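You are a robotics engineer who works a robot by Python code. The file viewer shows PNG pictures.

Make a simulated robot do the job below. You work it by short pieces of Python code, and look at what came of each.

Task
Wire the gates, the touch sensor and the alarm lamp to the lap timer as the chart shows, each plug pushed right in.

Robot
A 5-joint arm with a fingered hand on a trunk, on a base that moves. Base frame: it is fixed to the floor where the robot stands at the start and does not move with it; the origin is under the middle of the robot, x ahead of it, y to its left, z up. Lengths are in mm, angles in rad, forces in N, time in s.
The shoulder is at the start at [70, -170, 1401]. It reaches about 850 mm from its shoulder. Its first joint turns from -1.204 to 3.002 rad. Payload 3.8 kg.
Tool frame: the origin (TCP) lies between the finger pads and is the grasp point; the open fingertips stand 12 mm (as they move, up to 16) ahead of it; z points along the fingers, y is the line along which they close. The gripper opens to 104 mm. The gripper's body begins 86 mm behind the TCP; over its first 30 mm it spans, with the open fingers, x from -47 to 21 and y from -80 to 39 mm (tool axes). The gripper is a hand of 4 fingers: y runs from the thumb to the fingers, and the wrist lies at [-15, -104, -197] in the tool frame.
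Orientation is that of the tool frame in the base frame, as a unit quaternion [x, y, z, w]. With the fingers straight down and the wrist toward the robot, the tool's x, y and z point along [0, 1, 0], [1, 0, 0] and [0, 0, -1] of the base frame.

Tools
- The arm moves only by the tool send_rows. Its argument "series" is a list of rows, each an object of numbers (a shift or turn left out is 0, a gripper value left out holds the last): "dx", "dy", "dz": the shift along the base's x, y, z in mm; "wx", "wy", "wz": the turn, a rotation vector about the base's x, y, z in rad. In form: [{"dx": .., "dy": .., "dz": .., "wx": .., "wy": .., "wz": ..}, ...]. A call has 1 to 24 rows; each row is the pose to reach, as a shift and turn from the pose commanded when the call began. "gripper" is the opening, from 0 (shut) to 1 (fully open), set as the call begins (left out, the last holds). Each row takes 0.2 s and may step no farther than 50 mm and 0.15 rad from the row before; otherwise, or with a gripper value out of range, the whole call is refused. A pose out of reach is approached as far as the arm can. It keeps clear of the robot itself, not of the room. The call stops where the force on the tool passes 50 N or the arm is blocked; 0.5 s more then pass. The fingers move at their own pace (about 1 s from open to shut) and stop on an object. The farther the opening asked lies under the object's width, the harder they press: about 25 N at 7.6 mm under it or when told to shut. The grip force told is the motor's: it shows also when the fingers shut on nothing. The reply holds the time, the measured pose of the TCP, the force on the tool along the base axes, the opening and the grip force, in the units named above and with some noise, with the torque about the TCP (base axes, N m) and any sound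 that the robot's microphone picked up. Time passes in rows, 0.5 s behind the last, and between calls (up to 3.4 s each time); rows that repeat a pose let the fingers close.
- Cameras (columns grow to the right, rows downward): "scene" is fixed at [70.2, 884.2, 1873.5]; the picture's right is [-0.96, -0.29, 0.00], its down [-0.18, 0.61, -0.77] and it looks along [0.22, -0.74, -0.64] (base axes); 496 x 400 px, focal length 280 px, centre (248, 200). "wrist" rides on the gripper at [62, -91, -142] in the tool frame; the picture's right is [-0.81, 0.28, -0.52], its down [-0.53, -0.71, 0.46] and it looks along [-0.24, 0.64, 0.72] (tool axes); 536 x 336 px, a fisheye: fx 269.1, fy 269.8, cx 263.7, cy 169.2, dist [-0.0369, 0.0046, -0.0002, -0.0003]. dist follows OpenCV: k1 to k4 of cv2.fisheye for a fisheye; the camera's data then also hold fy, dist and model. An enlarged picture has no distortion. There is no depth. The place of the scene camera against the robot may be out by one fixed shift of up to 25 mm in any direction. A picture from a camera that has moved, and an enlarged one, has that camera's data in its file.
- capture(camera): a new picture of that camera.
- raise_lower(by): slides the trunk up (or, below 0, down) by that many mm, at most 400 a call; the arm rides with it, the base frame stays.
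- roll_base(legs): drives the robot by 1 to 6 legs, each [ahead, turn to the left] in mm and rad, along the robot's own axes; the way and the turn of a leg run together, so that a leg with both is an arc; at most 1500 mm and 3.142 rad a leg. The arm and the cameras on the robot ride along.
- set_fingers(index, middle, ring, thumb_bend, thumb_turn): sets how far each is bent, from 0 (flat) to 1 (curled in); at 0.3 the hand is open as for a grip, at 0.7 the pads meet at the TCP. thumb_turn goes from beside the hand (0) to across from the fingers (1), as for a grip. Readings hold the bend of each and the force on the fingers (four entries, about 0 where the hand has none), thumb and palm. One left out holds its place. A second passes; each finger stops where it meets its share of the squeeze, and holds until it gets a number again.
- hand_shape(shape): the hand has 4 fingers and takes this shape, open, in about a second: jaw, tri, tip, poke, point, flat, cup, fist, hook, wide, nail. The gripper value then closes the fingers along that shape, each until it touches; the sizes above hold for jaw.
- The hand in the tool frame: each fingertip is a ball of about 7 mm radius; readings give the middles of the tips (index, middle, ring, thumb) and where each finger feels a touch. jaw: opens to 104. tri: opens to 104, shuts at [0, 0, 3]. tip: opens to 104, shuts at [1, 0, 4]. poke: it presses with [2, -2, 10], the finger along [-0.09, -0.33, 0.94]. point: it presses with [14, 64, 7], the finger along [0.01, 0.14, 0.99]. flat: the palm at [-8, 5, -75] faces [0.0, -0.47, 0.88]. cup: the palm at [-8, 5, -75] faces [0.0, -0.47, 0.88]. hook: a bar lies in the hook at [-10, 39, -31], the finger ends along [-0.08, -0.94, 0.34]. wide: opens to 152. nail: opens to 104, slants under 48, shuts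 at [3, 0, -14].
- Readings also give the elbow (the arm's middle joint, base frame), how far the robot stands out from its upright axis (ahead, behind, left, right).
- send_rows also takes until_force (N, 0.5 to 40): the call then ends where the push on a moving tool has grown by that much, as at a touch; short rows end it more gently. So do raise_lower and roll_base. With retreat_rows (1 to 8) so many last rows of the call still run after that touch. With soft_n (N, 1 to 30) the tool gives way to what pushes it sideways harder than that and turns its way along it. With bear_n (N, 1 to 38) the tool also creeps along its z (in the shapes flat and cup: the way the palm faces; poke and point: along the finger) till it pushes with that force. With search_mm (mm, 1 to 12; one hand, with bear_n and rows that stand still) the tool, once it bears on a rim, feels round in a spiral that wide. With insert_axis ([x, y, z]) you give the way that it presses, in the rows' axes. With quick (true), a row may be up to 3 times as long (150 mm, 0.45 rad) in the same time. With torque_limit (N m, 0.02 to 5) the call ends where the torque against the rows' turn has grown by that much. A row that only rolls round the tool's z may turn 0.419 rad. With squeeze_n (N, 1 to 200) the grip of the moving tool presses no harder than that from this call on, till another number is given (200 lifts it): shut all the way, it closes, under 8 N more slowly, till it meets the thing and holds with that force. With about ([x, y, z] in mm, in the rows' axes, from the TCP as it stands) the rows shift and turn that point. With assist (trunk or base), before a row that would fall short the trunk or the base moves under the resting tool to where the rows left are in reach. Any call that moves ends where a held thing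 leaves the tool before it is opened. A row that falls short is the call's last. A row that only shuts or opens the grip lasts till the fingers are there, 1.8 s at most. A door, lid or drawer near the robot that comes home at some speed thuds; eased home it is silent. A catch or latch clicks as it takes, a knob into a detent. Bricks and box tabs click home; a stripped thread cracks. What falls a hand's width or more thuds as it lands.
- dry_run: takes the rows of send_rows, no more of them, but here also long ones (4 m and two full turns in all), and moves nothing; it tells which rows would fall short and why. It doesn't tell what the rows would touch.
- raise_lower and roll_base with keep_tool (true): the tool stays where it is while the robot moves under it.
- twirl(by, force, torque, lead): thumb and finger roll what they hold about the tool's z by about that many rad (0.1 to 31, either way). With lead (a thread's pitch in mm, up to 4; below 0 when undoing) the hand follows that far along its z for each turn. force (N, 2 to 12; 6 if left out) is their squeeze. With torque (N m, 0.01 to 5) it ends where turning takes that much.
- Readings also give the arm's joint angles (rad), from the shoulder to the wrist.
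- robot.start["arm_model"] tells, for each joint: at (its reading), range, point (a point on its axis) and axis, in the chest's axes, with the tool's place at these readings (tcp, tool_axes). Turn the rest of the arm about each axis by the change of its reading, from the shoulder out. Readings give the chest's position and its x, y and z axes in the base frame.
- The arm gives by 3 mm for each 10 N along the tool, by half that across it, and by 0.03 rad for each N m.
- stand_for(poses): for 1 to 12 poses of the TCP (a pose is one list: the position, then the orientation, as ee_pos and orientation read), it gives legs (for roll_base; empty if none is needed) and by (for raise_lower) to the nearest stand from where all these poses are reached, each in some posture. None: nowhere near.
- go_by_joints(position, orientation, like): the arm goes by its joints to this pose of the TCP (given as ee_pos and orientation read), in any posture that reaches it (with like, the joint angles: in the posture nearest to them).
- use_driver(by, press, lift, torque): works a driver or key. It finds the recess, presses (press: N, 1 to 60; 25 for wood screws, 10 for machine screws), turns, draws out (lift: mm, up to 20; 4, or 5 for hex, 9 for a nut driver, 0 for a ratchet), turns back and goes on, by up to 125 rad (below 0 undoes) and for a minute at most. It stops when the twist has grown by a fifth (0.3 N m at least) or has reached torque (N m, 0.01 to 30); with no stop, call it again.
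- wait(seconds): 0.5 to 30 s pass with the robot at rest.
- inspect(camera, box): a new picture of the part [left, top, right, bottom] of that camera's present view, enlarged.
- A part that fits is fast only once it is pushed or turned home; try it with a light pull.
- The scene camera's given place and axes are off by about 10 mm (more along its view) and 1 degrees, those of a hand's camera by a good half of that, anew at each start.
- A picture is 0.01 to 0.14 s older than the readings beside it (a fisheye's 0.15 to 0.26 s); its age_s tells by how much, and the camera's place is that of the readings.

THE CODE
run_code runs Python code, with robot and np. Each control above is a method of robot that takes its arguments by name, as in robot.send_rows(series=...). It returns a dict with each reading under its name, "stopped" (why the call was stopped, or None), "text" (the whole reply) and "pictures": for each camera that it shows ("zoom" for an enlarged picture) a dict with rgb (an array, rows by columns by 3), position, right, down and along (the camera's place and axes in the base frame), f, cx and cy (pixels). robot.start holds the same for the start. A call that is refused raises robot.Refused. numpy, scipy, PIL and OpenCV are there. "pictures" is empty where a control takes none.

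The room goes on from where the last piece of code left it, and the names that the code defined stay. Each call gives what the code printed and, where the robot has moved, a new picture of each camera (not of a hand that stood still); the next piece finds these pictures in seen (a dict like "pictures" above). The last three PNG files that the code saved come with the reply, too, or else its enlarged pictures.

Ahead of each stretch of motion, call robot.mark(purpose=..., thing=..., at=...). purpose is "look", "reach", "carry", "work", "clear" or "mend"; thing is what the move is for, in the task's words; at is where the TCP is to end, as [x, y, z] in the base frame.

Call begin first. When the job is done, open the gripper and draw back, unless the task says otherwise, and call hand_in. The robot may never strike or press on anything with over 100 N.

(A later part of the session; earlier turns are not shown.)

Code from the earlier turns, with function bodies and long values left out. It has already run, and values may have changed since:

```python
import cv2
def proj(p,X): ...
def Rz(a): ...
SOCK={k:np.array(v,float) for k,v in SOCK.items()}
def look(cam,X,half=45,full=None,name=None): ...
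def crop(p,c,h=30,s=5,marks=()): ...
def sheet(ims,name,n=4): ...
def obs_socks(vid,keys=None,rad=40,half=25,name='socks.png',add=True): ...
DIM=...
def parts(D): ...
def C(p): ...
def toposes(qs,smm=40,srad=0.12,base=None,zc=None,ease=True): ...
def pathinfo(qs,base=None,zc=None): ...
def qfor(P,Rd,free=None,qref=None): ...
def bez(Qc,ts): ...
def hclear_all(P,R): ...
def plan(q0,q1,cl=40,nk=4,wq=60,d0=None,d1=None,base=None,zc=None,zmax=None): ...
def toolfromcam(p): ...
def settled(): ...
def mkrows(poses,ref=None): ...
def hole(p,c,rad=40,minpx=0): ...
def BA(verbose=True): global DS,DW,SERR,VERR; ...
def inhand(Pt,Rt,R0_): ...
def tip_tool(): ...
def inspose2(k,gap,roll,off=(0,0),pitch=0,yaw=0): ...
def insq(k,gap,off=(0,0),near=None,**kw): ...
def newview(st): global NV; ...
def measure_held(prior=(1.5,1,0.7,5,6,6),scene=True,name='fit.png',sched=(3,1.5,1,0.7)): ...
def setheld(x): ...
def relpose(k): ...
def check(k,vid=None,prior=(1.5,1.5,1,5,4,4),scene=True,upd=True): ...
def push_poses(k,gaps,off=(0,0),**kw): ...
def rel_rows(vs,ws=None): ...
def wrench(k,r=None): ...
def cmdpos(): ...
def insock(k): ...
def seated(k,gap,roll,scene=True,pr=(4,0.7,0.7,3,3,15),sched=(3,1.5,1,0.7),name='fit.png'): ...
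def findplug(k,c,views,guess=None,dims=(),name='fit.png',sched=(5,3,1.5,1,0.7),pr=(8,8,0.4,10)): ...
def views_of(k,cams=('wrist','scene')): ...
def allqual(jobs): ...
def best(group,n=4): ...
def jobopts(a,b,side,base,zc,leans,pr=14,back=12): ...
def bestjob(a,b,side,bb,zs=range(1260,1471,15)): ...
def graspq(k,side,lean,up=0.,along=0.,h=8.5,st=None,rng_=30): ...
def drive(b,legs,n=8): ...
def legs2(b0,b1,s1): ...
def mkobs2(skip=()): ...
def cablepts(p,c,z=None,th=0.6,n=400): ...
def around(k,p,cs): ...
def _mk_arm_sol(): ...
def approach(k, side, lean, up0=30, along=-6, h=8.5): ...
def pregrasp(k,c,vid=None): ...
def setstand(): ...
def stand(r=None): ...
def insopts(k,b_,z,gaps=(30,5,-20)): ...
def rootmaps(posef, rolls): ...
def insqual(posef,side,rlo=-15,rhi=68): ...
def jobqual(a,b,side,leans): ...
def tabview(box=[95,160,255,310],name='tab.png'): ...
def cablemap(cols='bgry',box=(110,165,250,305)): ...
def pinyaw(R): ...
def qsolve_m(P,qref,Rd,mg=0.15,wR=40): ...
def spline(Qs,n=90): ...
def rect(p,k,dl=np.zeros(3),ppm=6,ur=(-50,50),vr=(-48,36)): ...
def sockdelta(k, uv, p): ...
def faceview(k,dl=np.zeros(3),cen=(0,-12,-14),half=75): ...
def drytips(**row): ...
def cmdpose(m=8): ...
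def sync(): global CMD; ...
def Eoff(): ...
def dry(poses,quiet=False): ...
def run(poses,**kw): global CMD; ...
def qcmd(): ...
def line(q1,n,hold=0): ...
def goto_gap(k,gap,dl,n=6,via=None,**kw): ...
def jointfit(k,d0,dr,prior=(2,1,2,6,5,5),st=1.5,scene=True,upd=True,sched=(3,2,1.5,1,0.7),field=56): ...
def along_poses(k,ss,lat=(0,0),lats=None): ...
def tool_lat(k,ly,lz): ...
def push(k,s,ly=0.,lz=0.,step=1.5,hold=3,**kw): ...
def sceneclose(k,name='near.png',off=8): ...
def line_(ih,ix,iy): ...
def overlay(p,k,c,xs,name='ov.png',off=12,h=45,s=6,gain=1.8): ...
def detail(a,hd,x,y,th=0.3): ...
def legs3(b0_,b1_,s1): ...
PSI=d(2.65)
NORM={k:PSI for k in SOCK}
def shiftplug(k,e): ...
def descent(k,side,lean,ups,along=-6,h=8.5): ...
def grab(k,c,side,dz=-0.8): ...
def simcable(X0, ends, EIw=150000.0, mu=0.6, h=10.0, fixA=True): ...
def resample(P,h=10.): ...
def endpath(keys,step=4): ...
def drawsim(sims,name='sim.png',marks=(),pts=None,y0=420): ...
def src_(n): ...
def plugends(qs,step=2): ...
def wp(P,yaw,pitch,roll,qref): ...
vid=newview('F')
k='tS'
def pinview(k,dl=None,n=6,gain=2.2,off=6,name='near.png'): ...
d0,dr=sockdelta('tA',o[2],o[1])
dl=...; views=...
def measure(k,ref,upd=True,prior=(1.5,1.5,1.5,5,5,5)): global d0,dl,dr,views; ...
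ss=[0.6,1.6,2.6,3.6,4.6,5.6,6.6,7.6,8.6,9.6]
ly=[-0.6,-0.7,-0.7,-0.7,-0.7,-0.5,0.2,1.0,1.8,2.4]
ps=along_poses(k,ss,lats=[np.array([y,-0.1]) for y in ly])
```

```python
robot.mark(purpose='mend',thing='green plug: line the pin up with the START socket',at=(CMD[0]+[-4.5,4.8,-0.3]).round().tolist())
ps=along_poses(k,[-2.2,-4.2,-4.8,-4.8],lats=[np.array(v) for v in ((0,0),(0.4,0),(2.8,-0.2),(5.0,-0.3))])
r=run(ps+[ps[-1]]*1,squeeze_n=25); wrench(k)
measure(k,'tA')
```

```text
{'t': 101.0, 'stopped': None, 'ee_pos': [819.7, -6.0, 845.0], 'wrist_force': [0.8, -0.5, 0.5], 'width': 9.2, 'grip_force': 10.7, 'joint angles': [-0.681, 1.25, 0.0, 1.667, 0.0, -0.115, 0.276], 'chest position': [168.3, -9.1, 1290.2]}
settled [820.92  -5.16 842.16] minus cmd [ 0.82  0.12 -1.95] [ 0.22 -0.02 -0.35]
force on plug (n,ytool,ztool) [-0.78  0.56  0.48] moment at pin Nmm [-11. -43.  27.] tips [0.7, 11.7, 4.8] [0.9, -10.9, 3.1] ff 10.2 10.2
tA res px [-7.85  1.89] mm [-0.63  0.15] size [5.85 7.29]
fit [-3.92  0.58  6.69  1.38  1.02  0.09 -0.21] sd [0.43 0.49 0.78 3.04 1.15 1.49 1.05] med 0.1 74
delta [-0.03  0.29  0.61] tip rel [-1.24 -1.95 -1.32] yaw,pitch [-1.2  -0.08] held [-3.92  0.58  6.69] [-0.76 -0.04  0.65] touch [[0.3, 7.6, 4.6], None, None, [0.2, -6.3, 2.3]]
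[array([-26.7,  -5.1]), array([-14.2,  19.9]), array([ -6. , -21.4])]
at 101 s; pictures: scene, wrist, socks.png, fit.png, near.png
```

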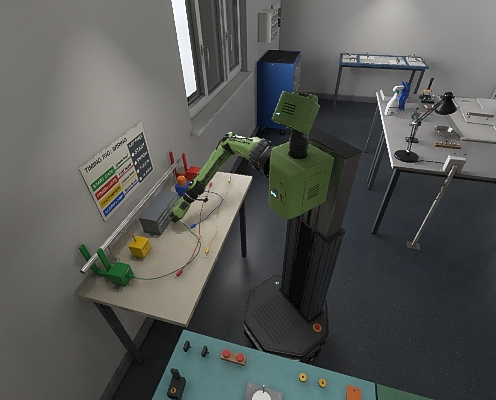

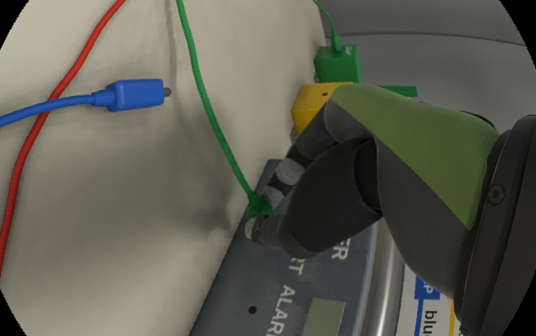

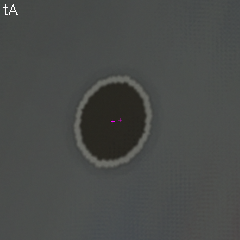

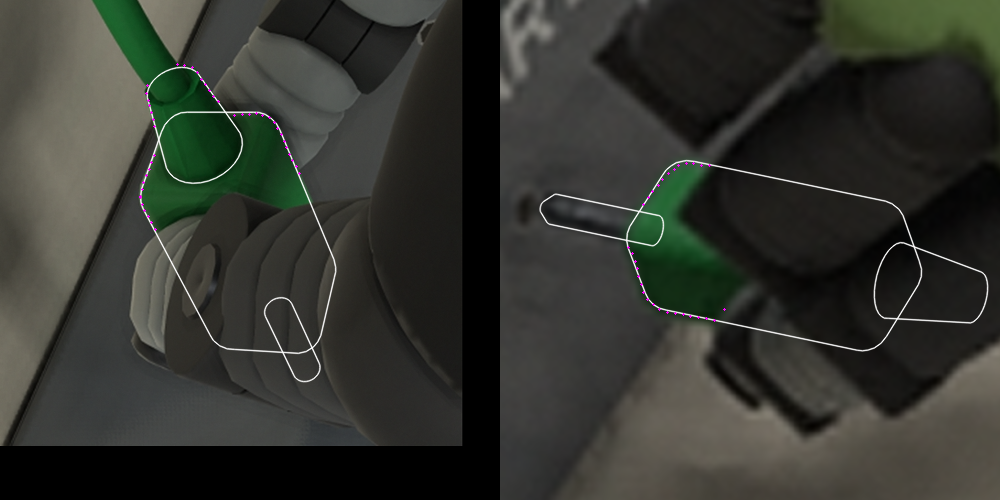

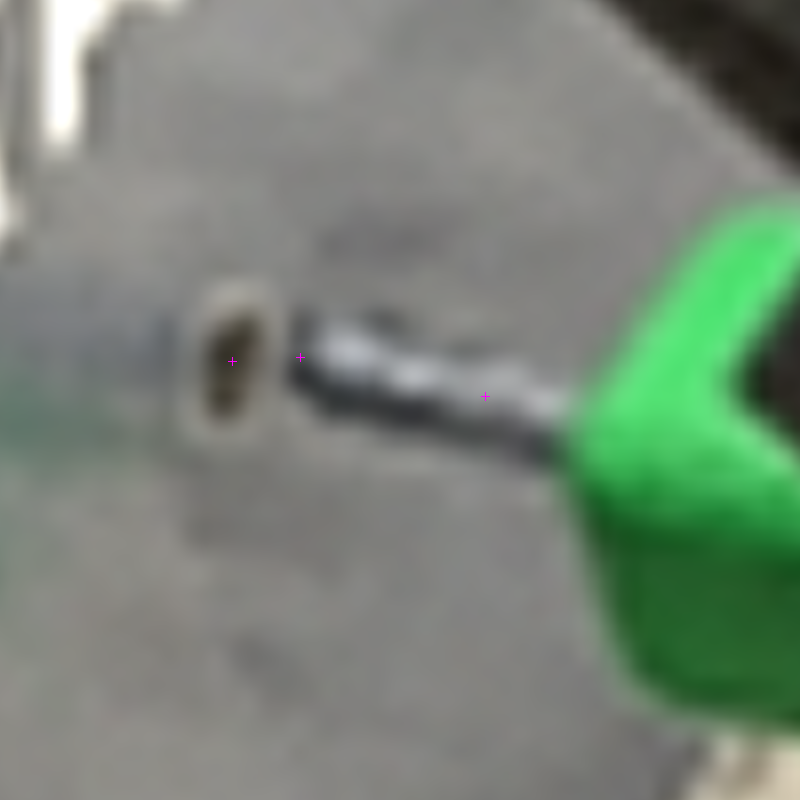

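```python
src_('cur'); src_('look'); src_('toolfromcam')
for i in range(3):
    p=robot.capture(camera='wrist')['pictures']['wrist']; print(np.array(p['position']),np.array(p['along']))
for i in range(3):
    g=obs_socks(vid,['tA'],add=False); o=g['tA']; d0,dr=sockdelta('tA',o[2],o[1])
    dl,views=jointfit(k,d0,dr,prior=(1.5,1.5,1.5,5,5,5),sched=(3,2,1.5,1,0.7),upd=True)
```

```text
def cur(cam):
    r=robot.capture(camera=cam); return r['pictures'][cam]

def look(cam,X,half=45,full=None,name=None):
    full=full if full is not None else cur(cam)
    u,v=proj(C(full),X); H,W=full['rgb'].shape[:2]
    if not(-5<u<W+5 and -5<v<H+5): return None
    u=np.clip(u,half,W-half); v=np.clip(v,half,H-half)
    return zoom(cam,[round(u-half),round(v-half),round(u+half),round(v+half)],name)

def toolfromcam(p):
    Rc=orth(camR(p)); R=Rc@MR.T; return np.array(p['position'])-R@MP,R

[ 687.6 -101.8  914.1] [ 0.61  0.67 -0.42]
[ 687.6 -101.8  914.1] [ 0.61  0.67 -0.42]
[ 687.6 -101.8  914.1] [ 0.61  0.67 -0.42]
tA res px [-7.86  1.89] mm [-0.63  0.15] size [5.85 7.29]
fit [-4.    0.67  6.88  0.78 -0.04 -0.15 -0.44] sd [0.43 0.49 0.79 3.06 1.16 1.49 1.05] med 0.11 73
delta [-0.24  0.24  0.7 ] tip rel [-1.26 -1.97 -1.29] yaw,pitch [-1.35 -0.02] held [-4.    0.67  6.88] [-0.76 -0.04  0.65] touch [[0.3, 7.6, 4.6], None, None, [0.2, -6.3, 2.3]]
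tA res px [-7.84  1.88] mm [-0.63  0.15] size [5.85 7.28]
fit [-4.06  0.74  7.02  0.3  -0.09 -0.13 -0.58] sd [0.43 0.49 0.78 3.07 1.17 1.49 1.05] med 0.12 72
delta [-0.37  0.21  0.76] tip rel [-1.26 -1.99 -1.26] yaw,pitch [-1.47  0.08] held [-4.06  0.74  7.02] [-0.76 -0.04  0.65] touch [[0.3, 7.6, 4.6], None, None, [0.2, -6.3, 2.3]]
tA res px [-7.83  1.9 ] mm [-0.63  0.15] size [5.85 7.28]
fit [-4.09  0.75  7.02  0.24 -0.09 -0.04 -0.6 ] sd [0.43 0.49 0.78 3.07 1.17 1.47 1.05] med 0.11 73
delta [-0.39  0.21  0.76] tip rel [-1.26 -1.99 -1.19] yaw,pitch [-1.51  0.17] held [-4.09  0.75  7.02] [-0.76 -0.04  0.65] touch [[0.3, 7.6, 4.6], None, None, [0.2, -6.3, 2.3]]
at 101 s; pictures: socks.png, fit.png, near.png
```

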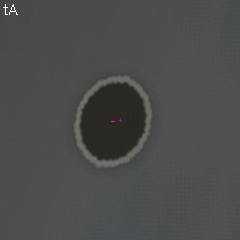

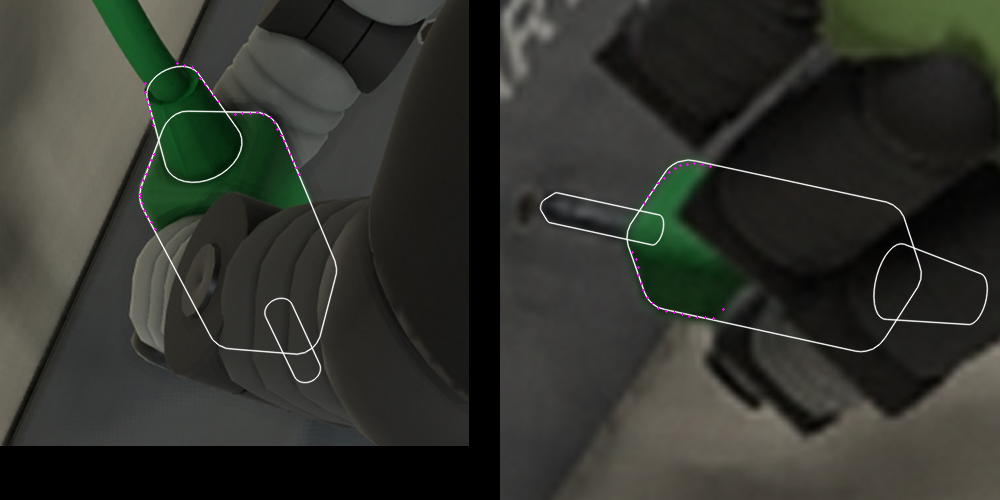

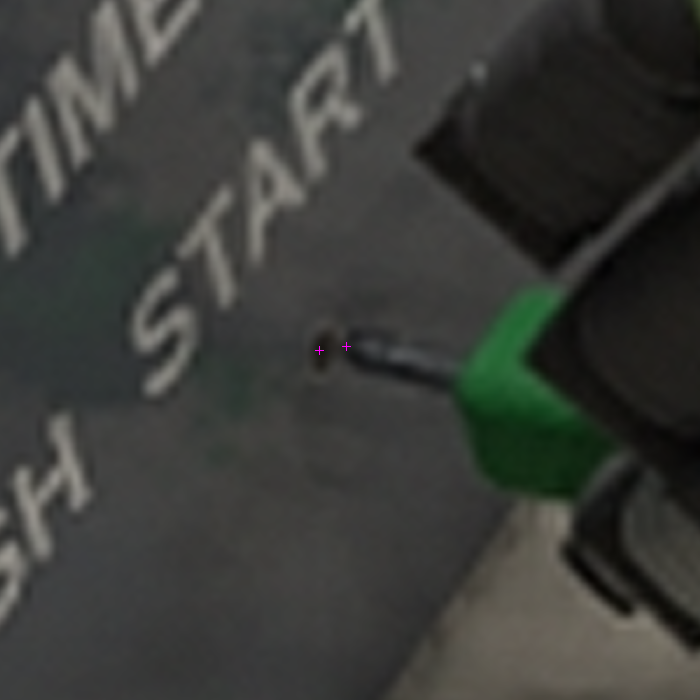

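```python
ps=along_poses(k,[0,0],lats=[np.array([2.1,1.3])*t for t in (0.6,1)])
r=run(ps+[ps[-1]]*1); wrench(k)
measure(k,'tA')
```

```text
{'t': 101.8, 'stopped': None, 'ee_pos': [819.8, -3.9, 845.2], 'wrist_force': [-0.1, 0.4, -0.3], 'width': 9.2, 'grip_force': 11.4, 'joint angles': [-0.679, 1.251, 0.0, 1.674, 0.0, -0.122, 0.278], 'chest position': [168.2, -9.1, 1290.2]}
settled [819.47  -2.36 844.24] minus cmd [-0.54  0.83 -1.17] [ 0.11 -0.06 -0.41]
force on plug (n,ytool,ztool) [ 0.08 -0.42 -0.28] moment at pin Nmm [ -8.  22. -38.] tips [0.7, 11.7, 4.8] [0.9, -10.9, 3.1] ff 10.1 10.2
tA res px [6.02 5.87] mm [0.49 0.47] size [5.9  7.43]
fit [-4.36  0.22  7.12 -1.4  -1.96 -0.72  0.14] sd [0.43 0.49 0.78 3.17 1.22 1.54 1.05] med 0.08 70
delta [-0.16  0.23 -0.59] tip rel [-2.1   0.05  0.7 ] yaw,pitch [-2.12  2.22] held [-4.36  0.22  7.12] [-0.78 -0.05  0.62] touch [[1.3, 7.8, 4.9], None, None, [1.5, -6.3, 2.6]]
[array([-26.7,  -5.1]), array([-14.2,  19.9]), array([ -6. , -21.4])]
at 102 s; pictures: scene, wrist, socks.png, fit.png, near.png
```

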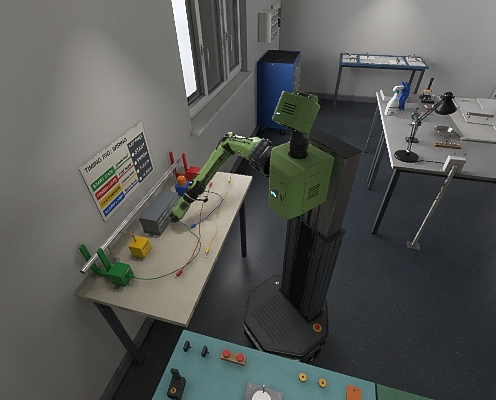

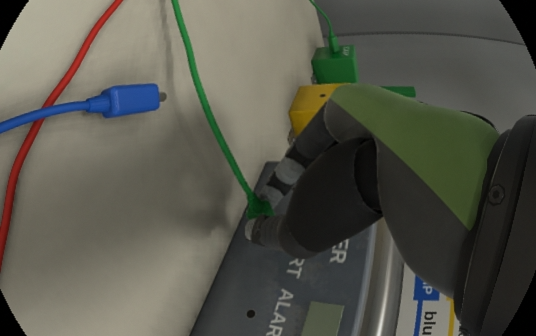

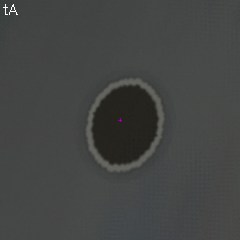

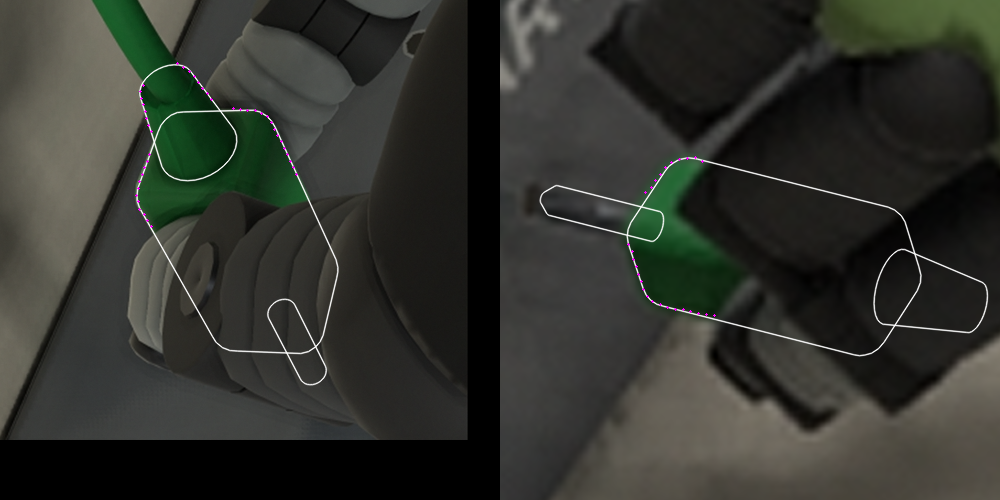

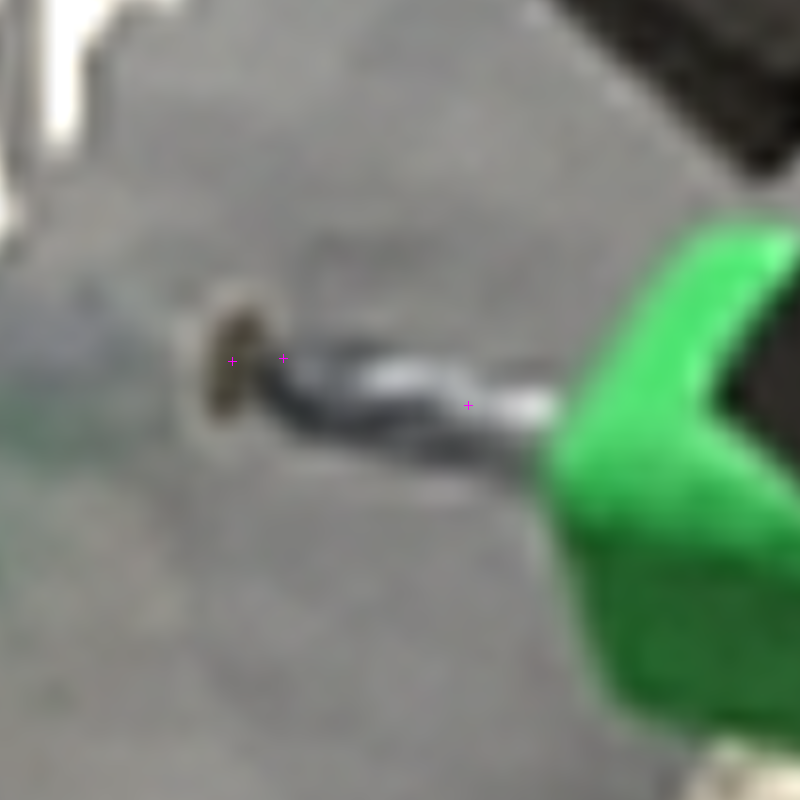

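```python
robot.mark(purpose='work',thing='push the green plug into the timer START socket',at=(CMD[0]+Rz(PSI)[:,0]*16).round().tolist())
ps=along_poses(k,[0.6,1.5,2.5,3.5,4.7,6,7.5,9],lat=(-0.5,-0.3))
r=run(ps+[ps[-1]]*2,until_force=3); wrench(k)
measure(k,'tA')
```

```text
{'t': 103.6, 'stopped': "stopped in row 6: the force on the tool changed by as much as was asked; the commanded pose now lies on the row's line, as far along as the tool got", 'ee_pos': [822.8, -1.6, 844.1], 'wrist_force': [-1.1, -0.2, 0.1], 'width': 9.9, 'grip_force': 15.2, 'joint angles': [-0.667, 1.236, 0.0, 1.648, 0.0, -0.082, 0.276], 'chest position': [167.7, -9.1, 1290.0]}
SHORT/STOP
settled [823.08  -2.41 843.41] minus cmd [ 0.8   1.12 -1.65] [0. 0. 0.]
force on plug (n,ytool,ztool) [1.11 0.15 0.1 ] moment at pin Nmm [ 18. -32. -12.] tips [0.7, 11.7, 4.8] [0.6, -10.9, 4.1] ff 14.4 14.2
tA res px [ 8.15 23.57] mm [0.64 1.86] size [5.87 7.42]
fit [-4.62  0.67  6.77 -0.94  2.11  4.63 -0.86] sd [0.44 0.48 0.76 3.05 1.19 1.25 1.06] med 0.14 68
delta [-1.48  1.07 -0.63] tip rel [ 0.19  3.57 -1.1 ] yaw,pitch [ 2.41 -0.46] held [-4.62  0.67  6.77] [-0.76  0.02  0.65] touch [[0.9, 8.1, 4.0], None, None, [0.2, -5.9, 3.1]]
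[array([-26.7,  -5.1]), array([-14.2,  19.9]), array([ -6. , -21.4])]
at 104 s; pictures: scene, wrist, socks.png, fit.png, near.png
```

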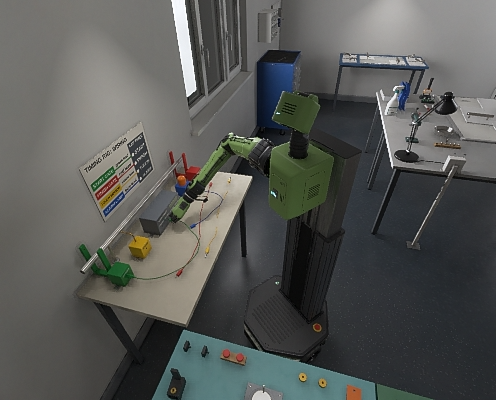

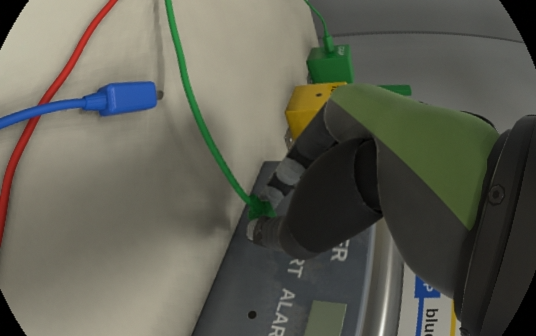

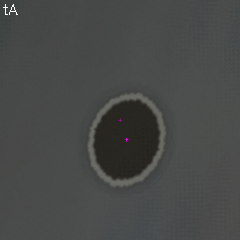

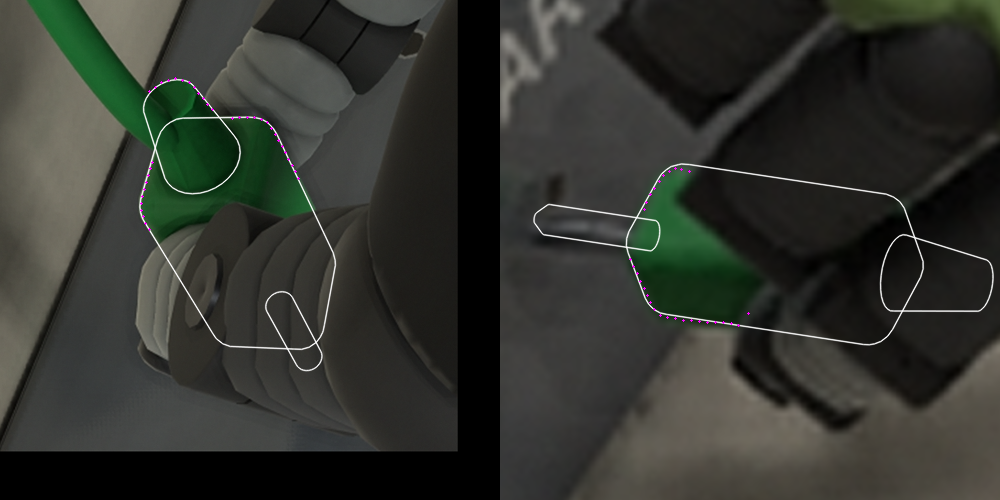

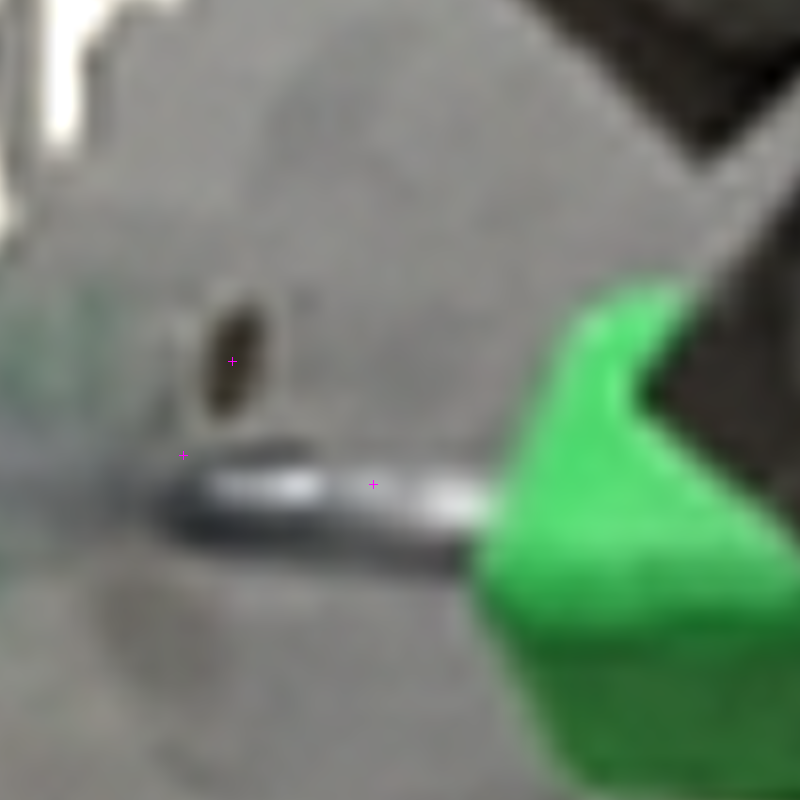

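```python
robot.mark(purpose='mend',thing='green plug: ease the pin off the face',at=(CMD[0]+[-3,-0.8,0.6]).round().tolist())
ps=along_poses(k,[-1.6,-3.0],lats=[np.array(v) for v in ((0,0),(-0.8,0.6))])
r=run(ps); wrench(k)
def snap():
    fw=robot.inspect(camera='wrist',box=[225,165,305,245])['pictures']['zoom']['rgb']
    X=SOCK[k]-Rz(NORM[k])[:,0]*10; p=look('scene',X,20); Cp=C(p)
    return cv2.resize(np.clip(fw*1.7,0,255).astype('uint8'),(400,int(400*fw.shape[0]/fw.shape[1]))),np.clip(crop(p,proj(Cp,X),33,6)*1.9,0,255).astype('uint8')
S=[snap()]
for i in range(2):
    r=robot.wait(seconds=0.5); print(r['grip_force'],r['fingertips'][0],r['fingertips'][3],r['touch']); S.append(snap())
sheet([cv2.resize(s[0],(400,s[0].shape[0])) for s in S],'w.png',3); sheet([s[1] for s in S],'near.png',3)
```

```text
{'t': 104.8, 'stopped': None, 'ee_pos': [820.5, -5.9, 845.6], 'wrist_force': [0.1, 0.2, 0.7], 'width': 8.4, 'grip_force': 11.1, 'joint angles': [-0.686, 1.26, 0.0, 1.676, 0.0, -0.124, 0.284], 'chest position': [169.1, -10.0, 1289.7]}
settled [820.14  -3.4  844.88] minus cmd [ 0.82  0.98 -0.81] [ 0.43  0.07 -0.07]
force on plug (n,ytool,ztool) [-0.11 -0.16  0.71] moment at pin Nmm [ -5.  10. -18.] tips [2.4, 12.0, 3.7] [0.6, -10.9, 4.1] ff 10.5 10.4
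10.7 [2.4, 12.0, 3.7] [0.6, -10.9, 4.1] [[2.2, 8.5, 4.7], None, None, [1.2, -6.0, 3.0]]
11.1 [2.4, 12.0, 3.7] [0.6, -10.9, 4.1] [[1.1, 8.8, 3.6], None, None, [1.3, -5.9, 3.5]]
at 106 s; pictures: scene, wrist, w.png, near.png
```

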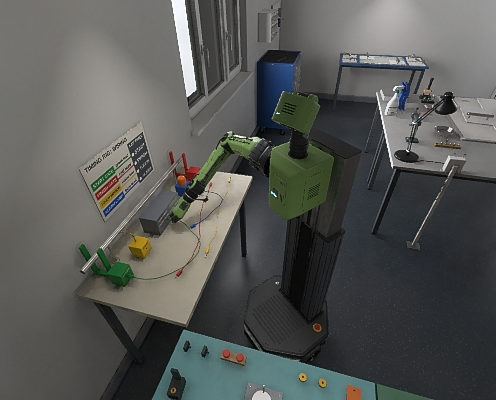

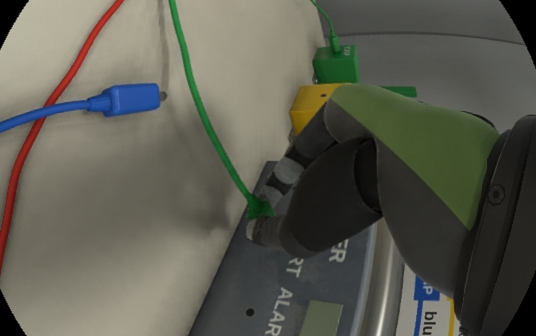

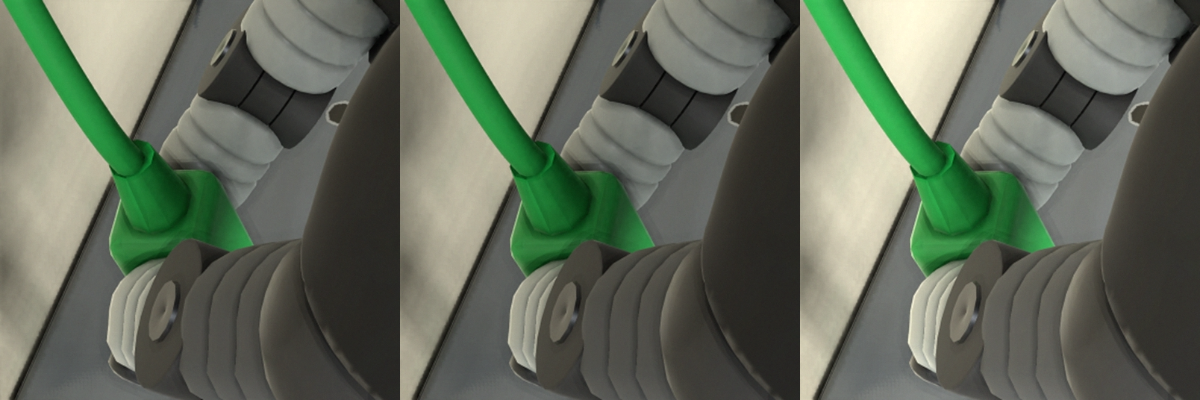

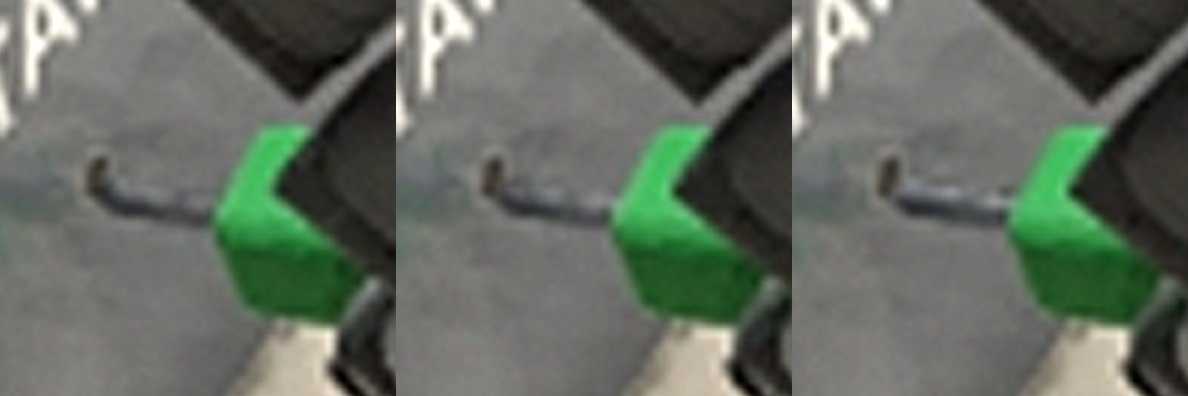

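```python
measure(k,'tA'); 
dl,views=jointfit(k,d0,dr,prior=(1.5,1.5,1.5,5,5,5),sched=(2,1.5,1,0.7),upd=True); pinview(k,dl)
Pt,Rt=settled(); print('true',Pt+dl,'true-cmd',Pt+dl-CMD[0])
```

```text
tA res px [5.82 7.98] mm [0.47 0.65] size [5.84 7.4 ]
fit [-4.26  0.61  6.86 -1.66 -1.41  0.11 -0.41] sd [0.43 0.48 0.76 3.11 1.12 1.29 1.06] med 0.06 72
delta [-0.7   0.26 -0.4 ] tip rel [-2.51  1.87  0.75] yaw,pitch [2.63 0.78] held [-4.26  0.61  6.86] [-0.77  0.03  0.63] touch [[1.7, 7.9, 4.3], None, None, [1.0, -6.8, 3.0]]
[array([-26.7,  -5.1]), array([-14.2,  19.9]), array([ -6. , -21.4])]
fit [-4.26  0.59  6.84 -0.44  0.04  0.02 -0.38] sd [0.43 0.48 0.76 3.01 1.08 1.3  1.05] med 0.06 73
delta [-0.67  0.26 -0.41] tip rel [-2.5   1.87  0.73] yaw,pitch [2.64 0.74] held [-4.26  0.59  6.84] [-0.77  0.03  0.63] touch [[1.7, 7.9, 4.3], None, None, [1.0, -6.8, 3.0]]
[array([-26.7,  -5.1]), array([-14.2,  19.9]), array([ -6. , -21.4])]
true [819.23  -3.1  844.33] true-cmd [-0.09  1.28 -1.36]
at 106 s; pictures: socks.png, fit.png, near.png
```

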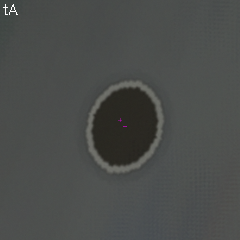

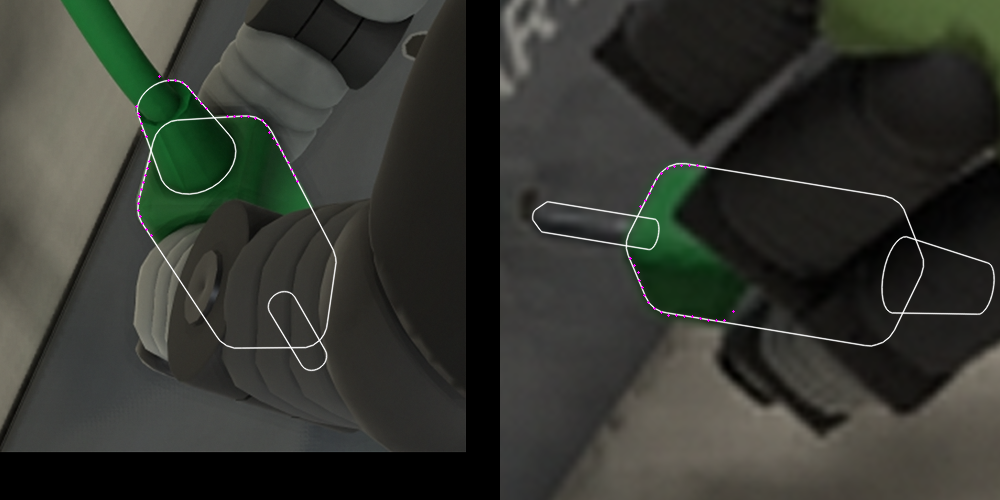

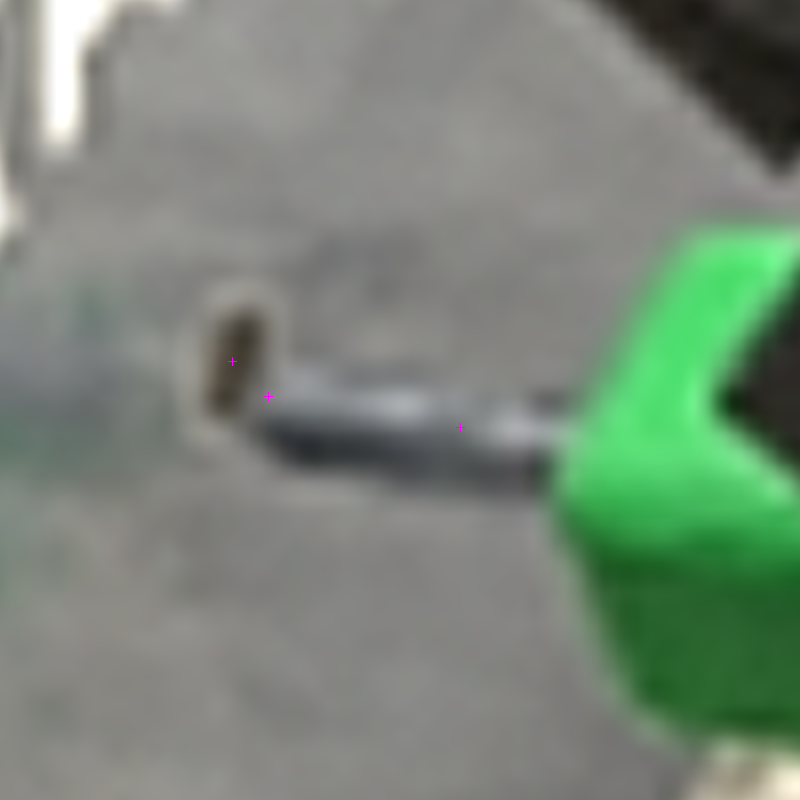

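```python
robot.mark(purpose='mend',thing='green plug: bring the pin to the mouth of the START socket',at=(CMD[0]+[2,-2.1,-0.5]).round().tolist())
ps=along_poses(k,[0.9,1.9],lats=[np.array(v) for v in ((-1.4,-0.3),(-2.2,-0.5))])
r=run(ps); wrench(k)
measure(k,'tA'); Pt,Rt=settled(); print('true',Pt+dl,'true-cmd',Pt+dl-CMD[0])
```

```text
{'t': 106.5, 'stopped': None, 'ee_pos': [822.6, -6.2, 845.0], 'wrist_force': [-0.3, 0.3, -0.7], 'width': 8.4, 'grip_force': 11.4, 'joint angles': [-0.689, 1.265, 0.0, 1.672, 0.0, -0.126, 0.284], 'chest position': [169.0, -9.9, 1289.7]}
settled [821.34  -5.29 845.44] minus cmd [0.02 1.19 0.25] [ 0.1  -0.11  0.01]
force on plug (n,ytool,ztool) [ 0.29 -0.35 -0.68] moment at pin Nmm [ 19.  27. -15.] tips [2.4, 12.0, 3.7] [0.6, -10.9, 4.1] ff 10.5 10.4
tA res px [ 6.24 18.23] mm [0.51 1.48] size [5.82 7.35]
fit [-4.31  0.5   6.75 -0.09 -0.44 -0.33 -0.31] sd [0.43 0.49 0.76 2.95 1.17 1.27 1.06] med 0.06 72
delta [-0.87  0.91 -0.68] tip rel [-1.32  0.34  1.63] yaw,pitch [2.47 1.39] held [-4.31  0.5   6.75] [-0.78  0.02  0.63] touch [[0.7, 7.5, 4.1], None, None, [1.2, -6.1, 3.1]]
[array([-26.7,  -5.1]), array([-14.2,  19.9]), array([ -6. , -21.4])]
true [820.47  -4.38 844.76] true-cmd [-0.85  2.1  -0.43]
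at 107 s; pictures: scene, wrist, socks.png, fit.png, near.png
```

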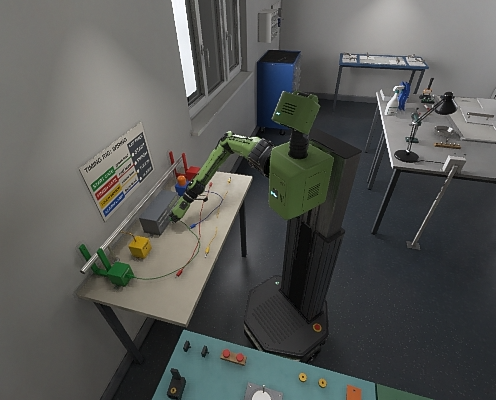

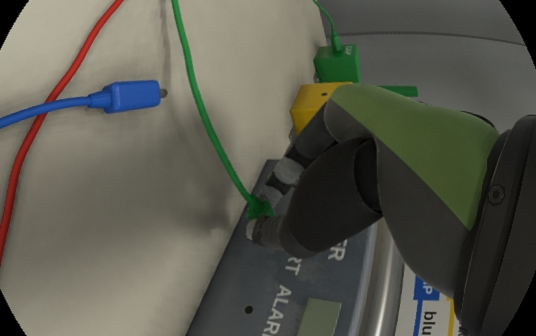

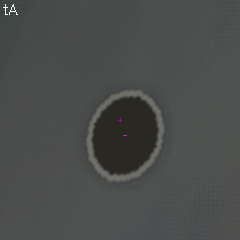

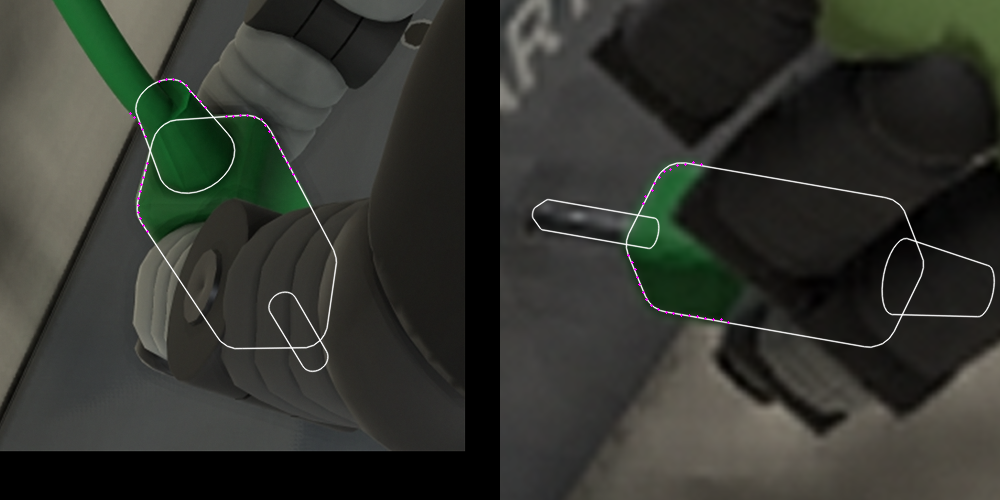

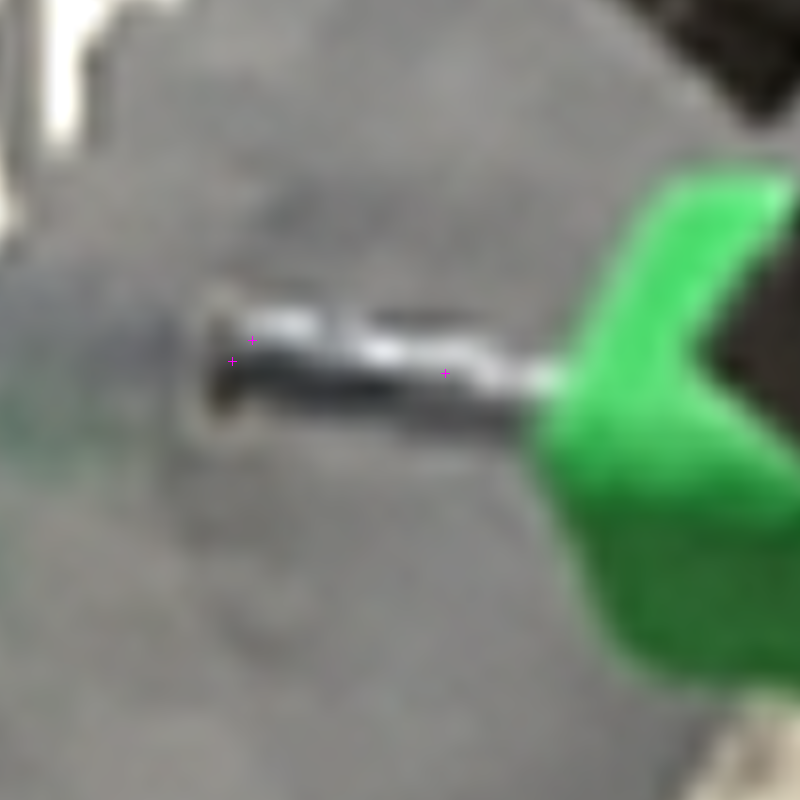

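```python
robot.mark(purpose='work',thing='push the green plug into the timer START socket',at=(CMD[0]+Rz(PSI)[:,0]*15).round().tolist())
ps=along_poses(k,[0.2,0.9,1.9,2.9],lats=[np.array(v) for v in ((-0.5,-1.4),(-0.5,-1.5),(-0.5,-1.5),(-0.5,-1.5))])
r=run(ps); wrench(k)
measure(k,'tA'); Pt,Rt=settled(); print('true',Pt+dl,'true-cmd',Pt+dl-CMD[0])
```

```text
{'t': 107.6, 'stopped': None, 'ee_pos': [824.9, -7.6, 842.7], 'wrist_force': [0.2, -0.1, -0.6], 'width': 8.4, 'grip_force': 11.6, 'joint angles': [-0.674, 1.239, 0.0, 1.642, 0.0, -0.084, 0.271], 'chest position': [168.2, -10.3, 1290.8]}
settled [824.22  -6.99 843.98] minus cmd [-0.02 -0.08  0.3 ] [ 0.41 -0.16  0.01]
force on plug (n,ytool,ztool) [-0.2   0.09 -0.6 ] moment at pin Nmm [-23.  23.   4.] tips [2.4, 12.0, 3.7] [0.6, -10.9, 4.1] ff 10.7 10.4
tA res px [-3.24 21.11] mm [-0.26  1.7 ] size [5.85 7.33]
fit [-4.14  0.57  6.74 -0.31  0.64  0.58 -0.56] sd [0.44 0.5  0.77 2.97 1.18 1.25 1.06] med 0.09 70
delta [-0.91  1.3   0.09] tip rel [ 1.3  -0.74  0.55] yaw,pitch [2.91 0.8 ] held [-4.14  0.57  6.74] [-0.77  0.03  0.64] touch [[1.2, 8.3, 3.7], None, None, [0.9, -5.9, 3.1]]
[array([-26.7,  -5.1]), array([-14.2,  19.9]), array([ -6. , -21.4])]
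true [823.31  -5.69 844.07] true-cmd [-0.93  1.21  0.39]
at 108 s; pictures: scene, wrist, socks.png, fit.png, near.png
```

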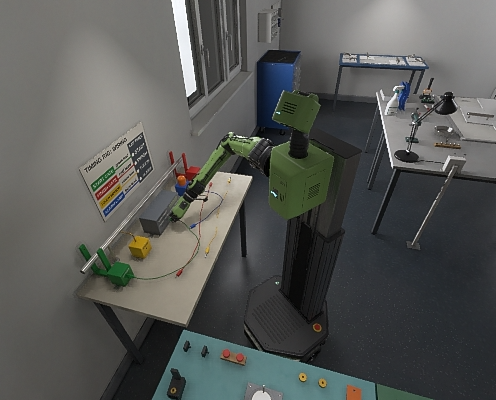

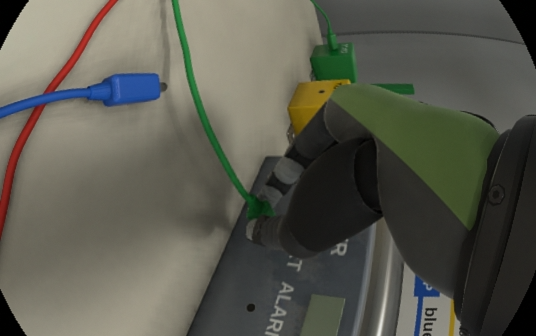

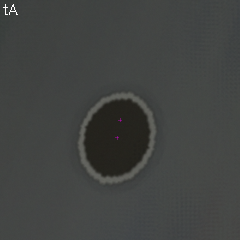

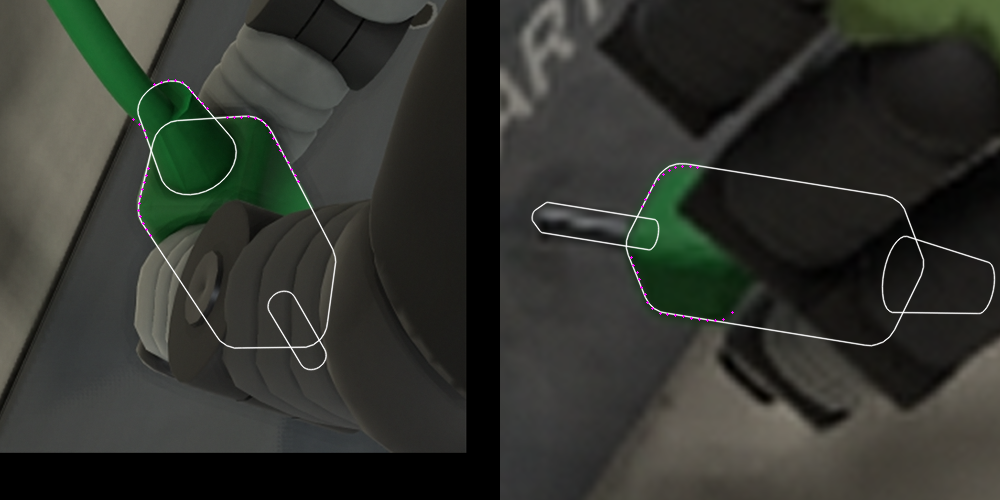

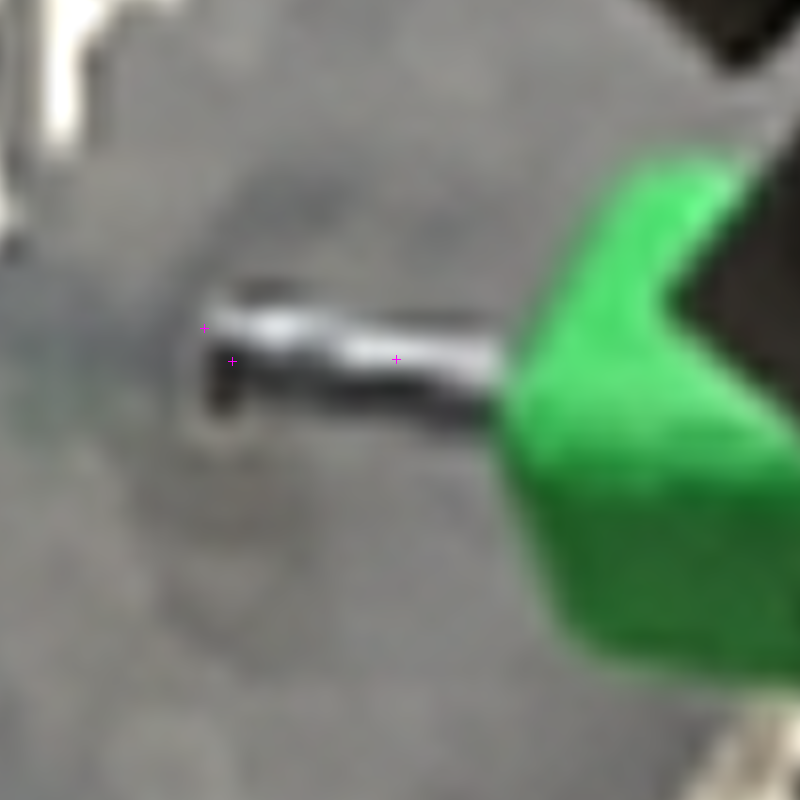

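```python
ss=[0.5,1.4,2.5,3.7,5,6.5,8]; ly=[0.6,0.7,0.9,1.2,1.5,1.7,1.7]
ps=along_poses(k,ss,lats=[np.array([y,-0.6]) for y in ly])
r=run(ps+[ps[-1]]*2,until_force=6); wrench(k)
measure(k,'tA'); Pt,Rt=settled(); print('true',Pt+dl,'true-cmd',Pt+dl-CMD[0])
```

```text
{'t': 109.9, 'stopped': "stopped in row 9: the force on the tool changed by as much as was asked; the commanded pose now lies on the row's line, as far along as the tool got", 'ee_pos': [830.9, -3.3, 842.2], 'wrist_force': [-2.2, -2.0, 1.9], 'width': 8.4, 'grip_force': 25.0, 'joint angles': [-0.639, 1.21, 0.0, 1.588, 0.0, 0.002, 0.271], 'chest position': [166.1, -9.4, 1288.4]}
SHORT/STOP
settled [830.34  -2.22 841.75] minus cmd [-0.77  1.23 -0.63] [0. 0. 0.]
force on plug (n,ytool,ztool) [2.29 1.83 1.96] moment at pin Nmm [-39. -48.  36.] tips [1.4, 11.1, 3.4] [2.5, -11.0, 3.2] ff 23.0 24.1
tA res px [4.37 7.18] mm [0.33 0.54] size [5.88 7.35]
fit [-3.94 -0.37  6.04  2.47 -2.41 -5.79 -0.4 ] sd [0.45 0.52 0.8  3.34 1.27 1.6  1.05] med 0.11 67
delta [-0.62  0.24 -0.24] tip rel [ 7.25 -0.82 -0.22] yaw,pitch [-2.46  3.55] held [-3.94 -0.37  6.04] [-0.8  -0.06  0.59] touch [[0.6, 7.7, 3.2], None, None, [1.5, -5.8, 3.7]]
[array([-26.7,  -5.1]), array([-14.2,  19.9]), array([ -6. , -21.4])]
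true [829.73  -1.97 841.52] true-cmd [-1.39  1.47 -0.87]
at 110 s; pictures: scene, wrist, socks.png, fit.png, near.png
```

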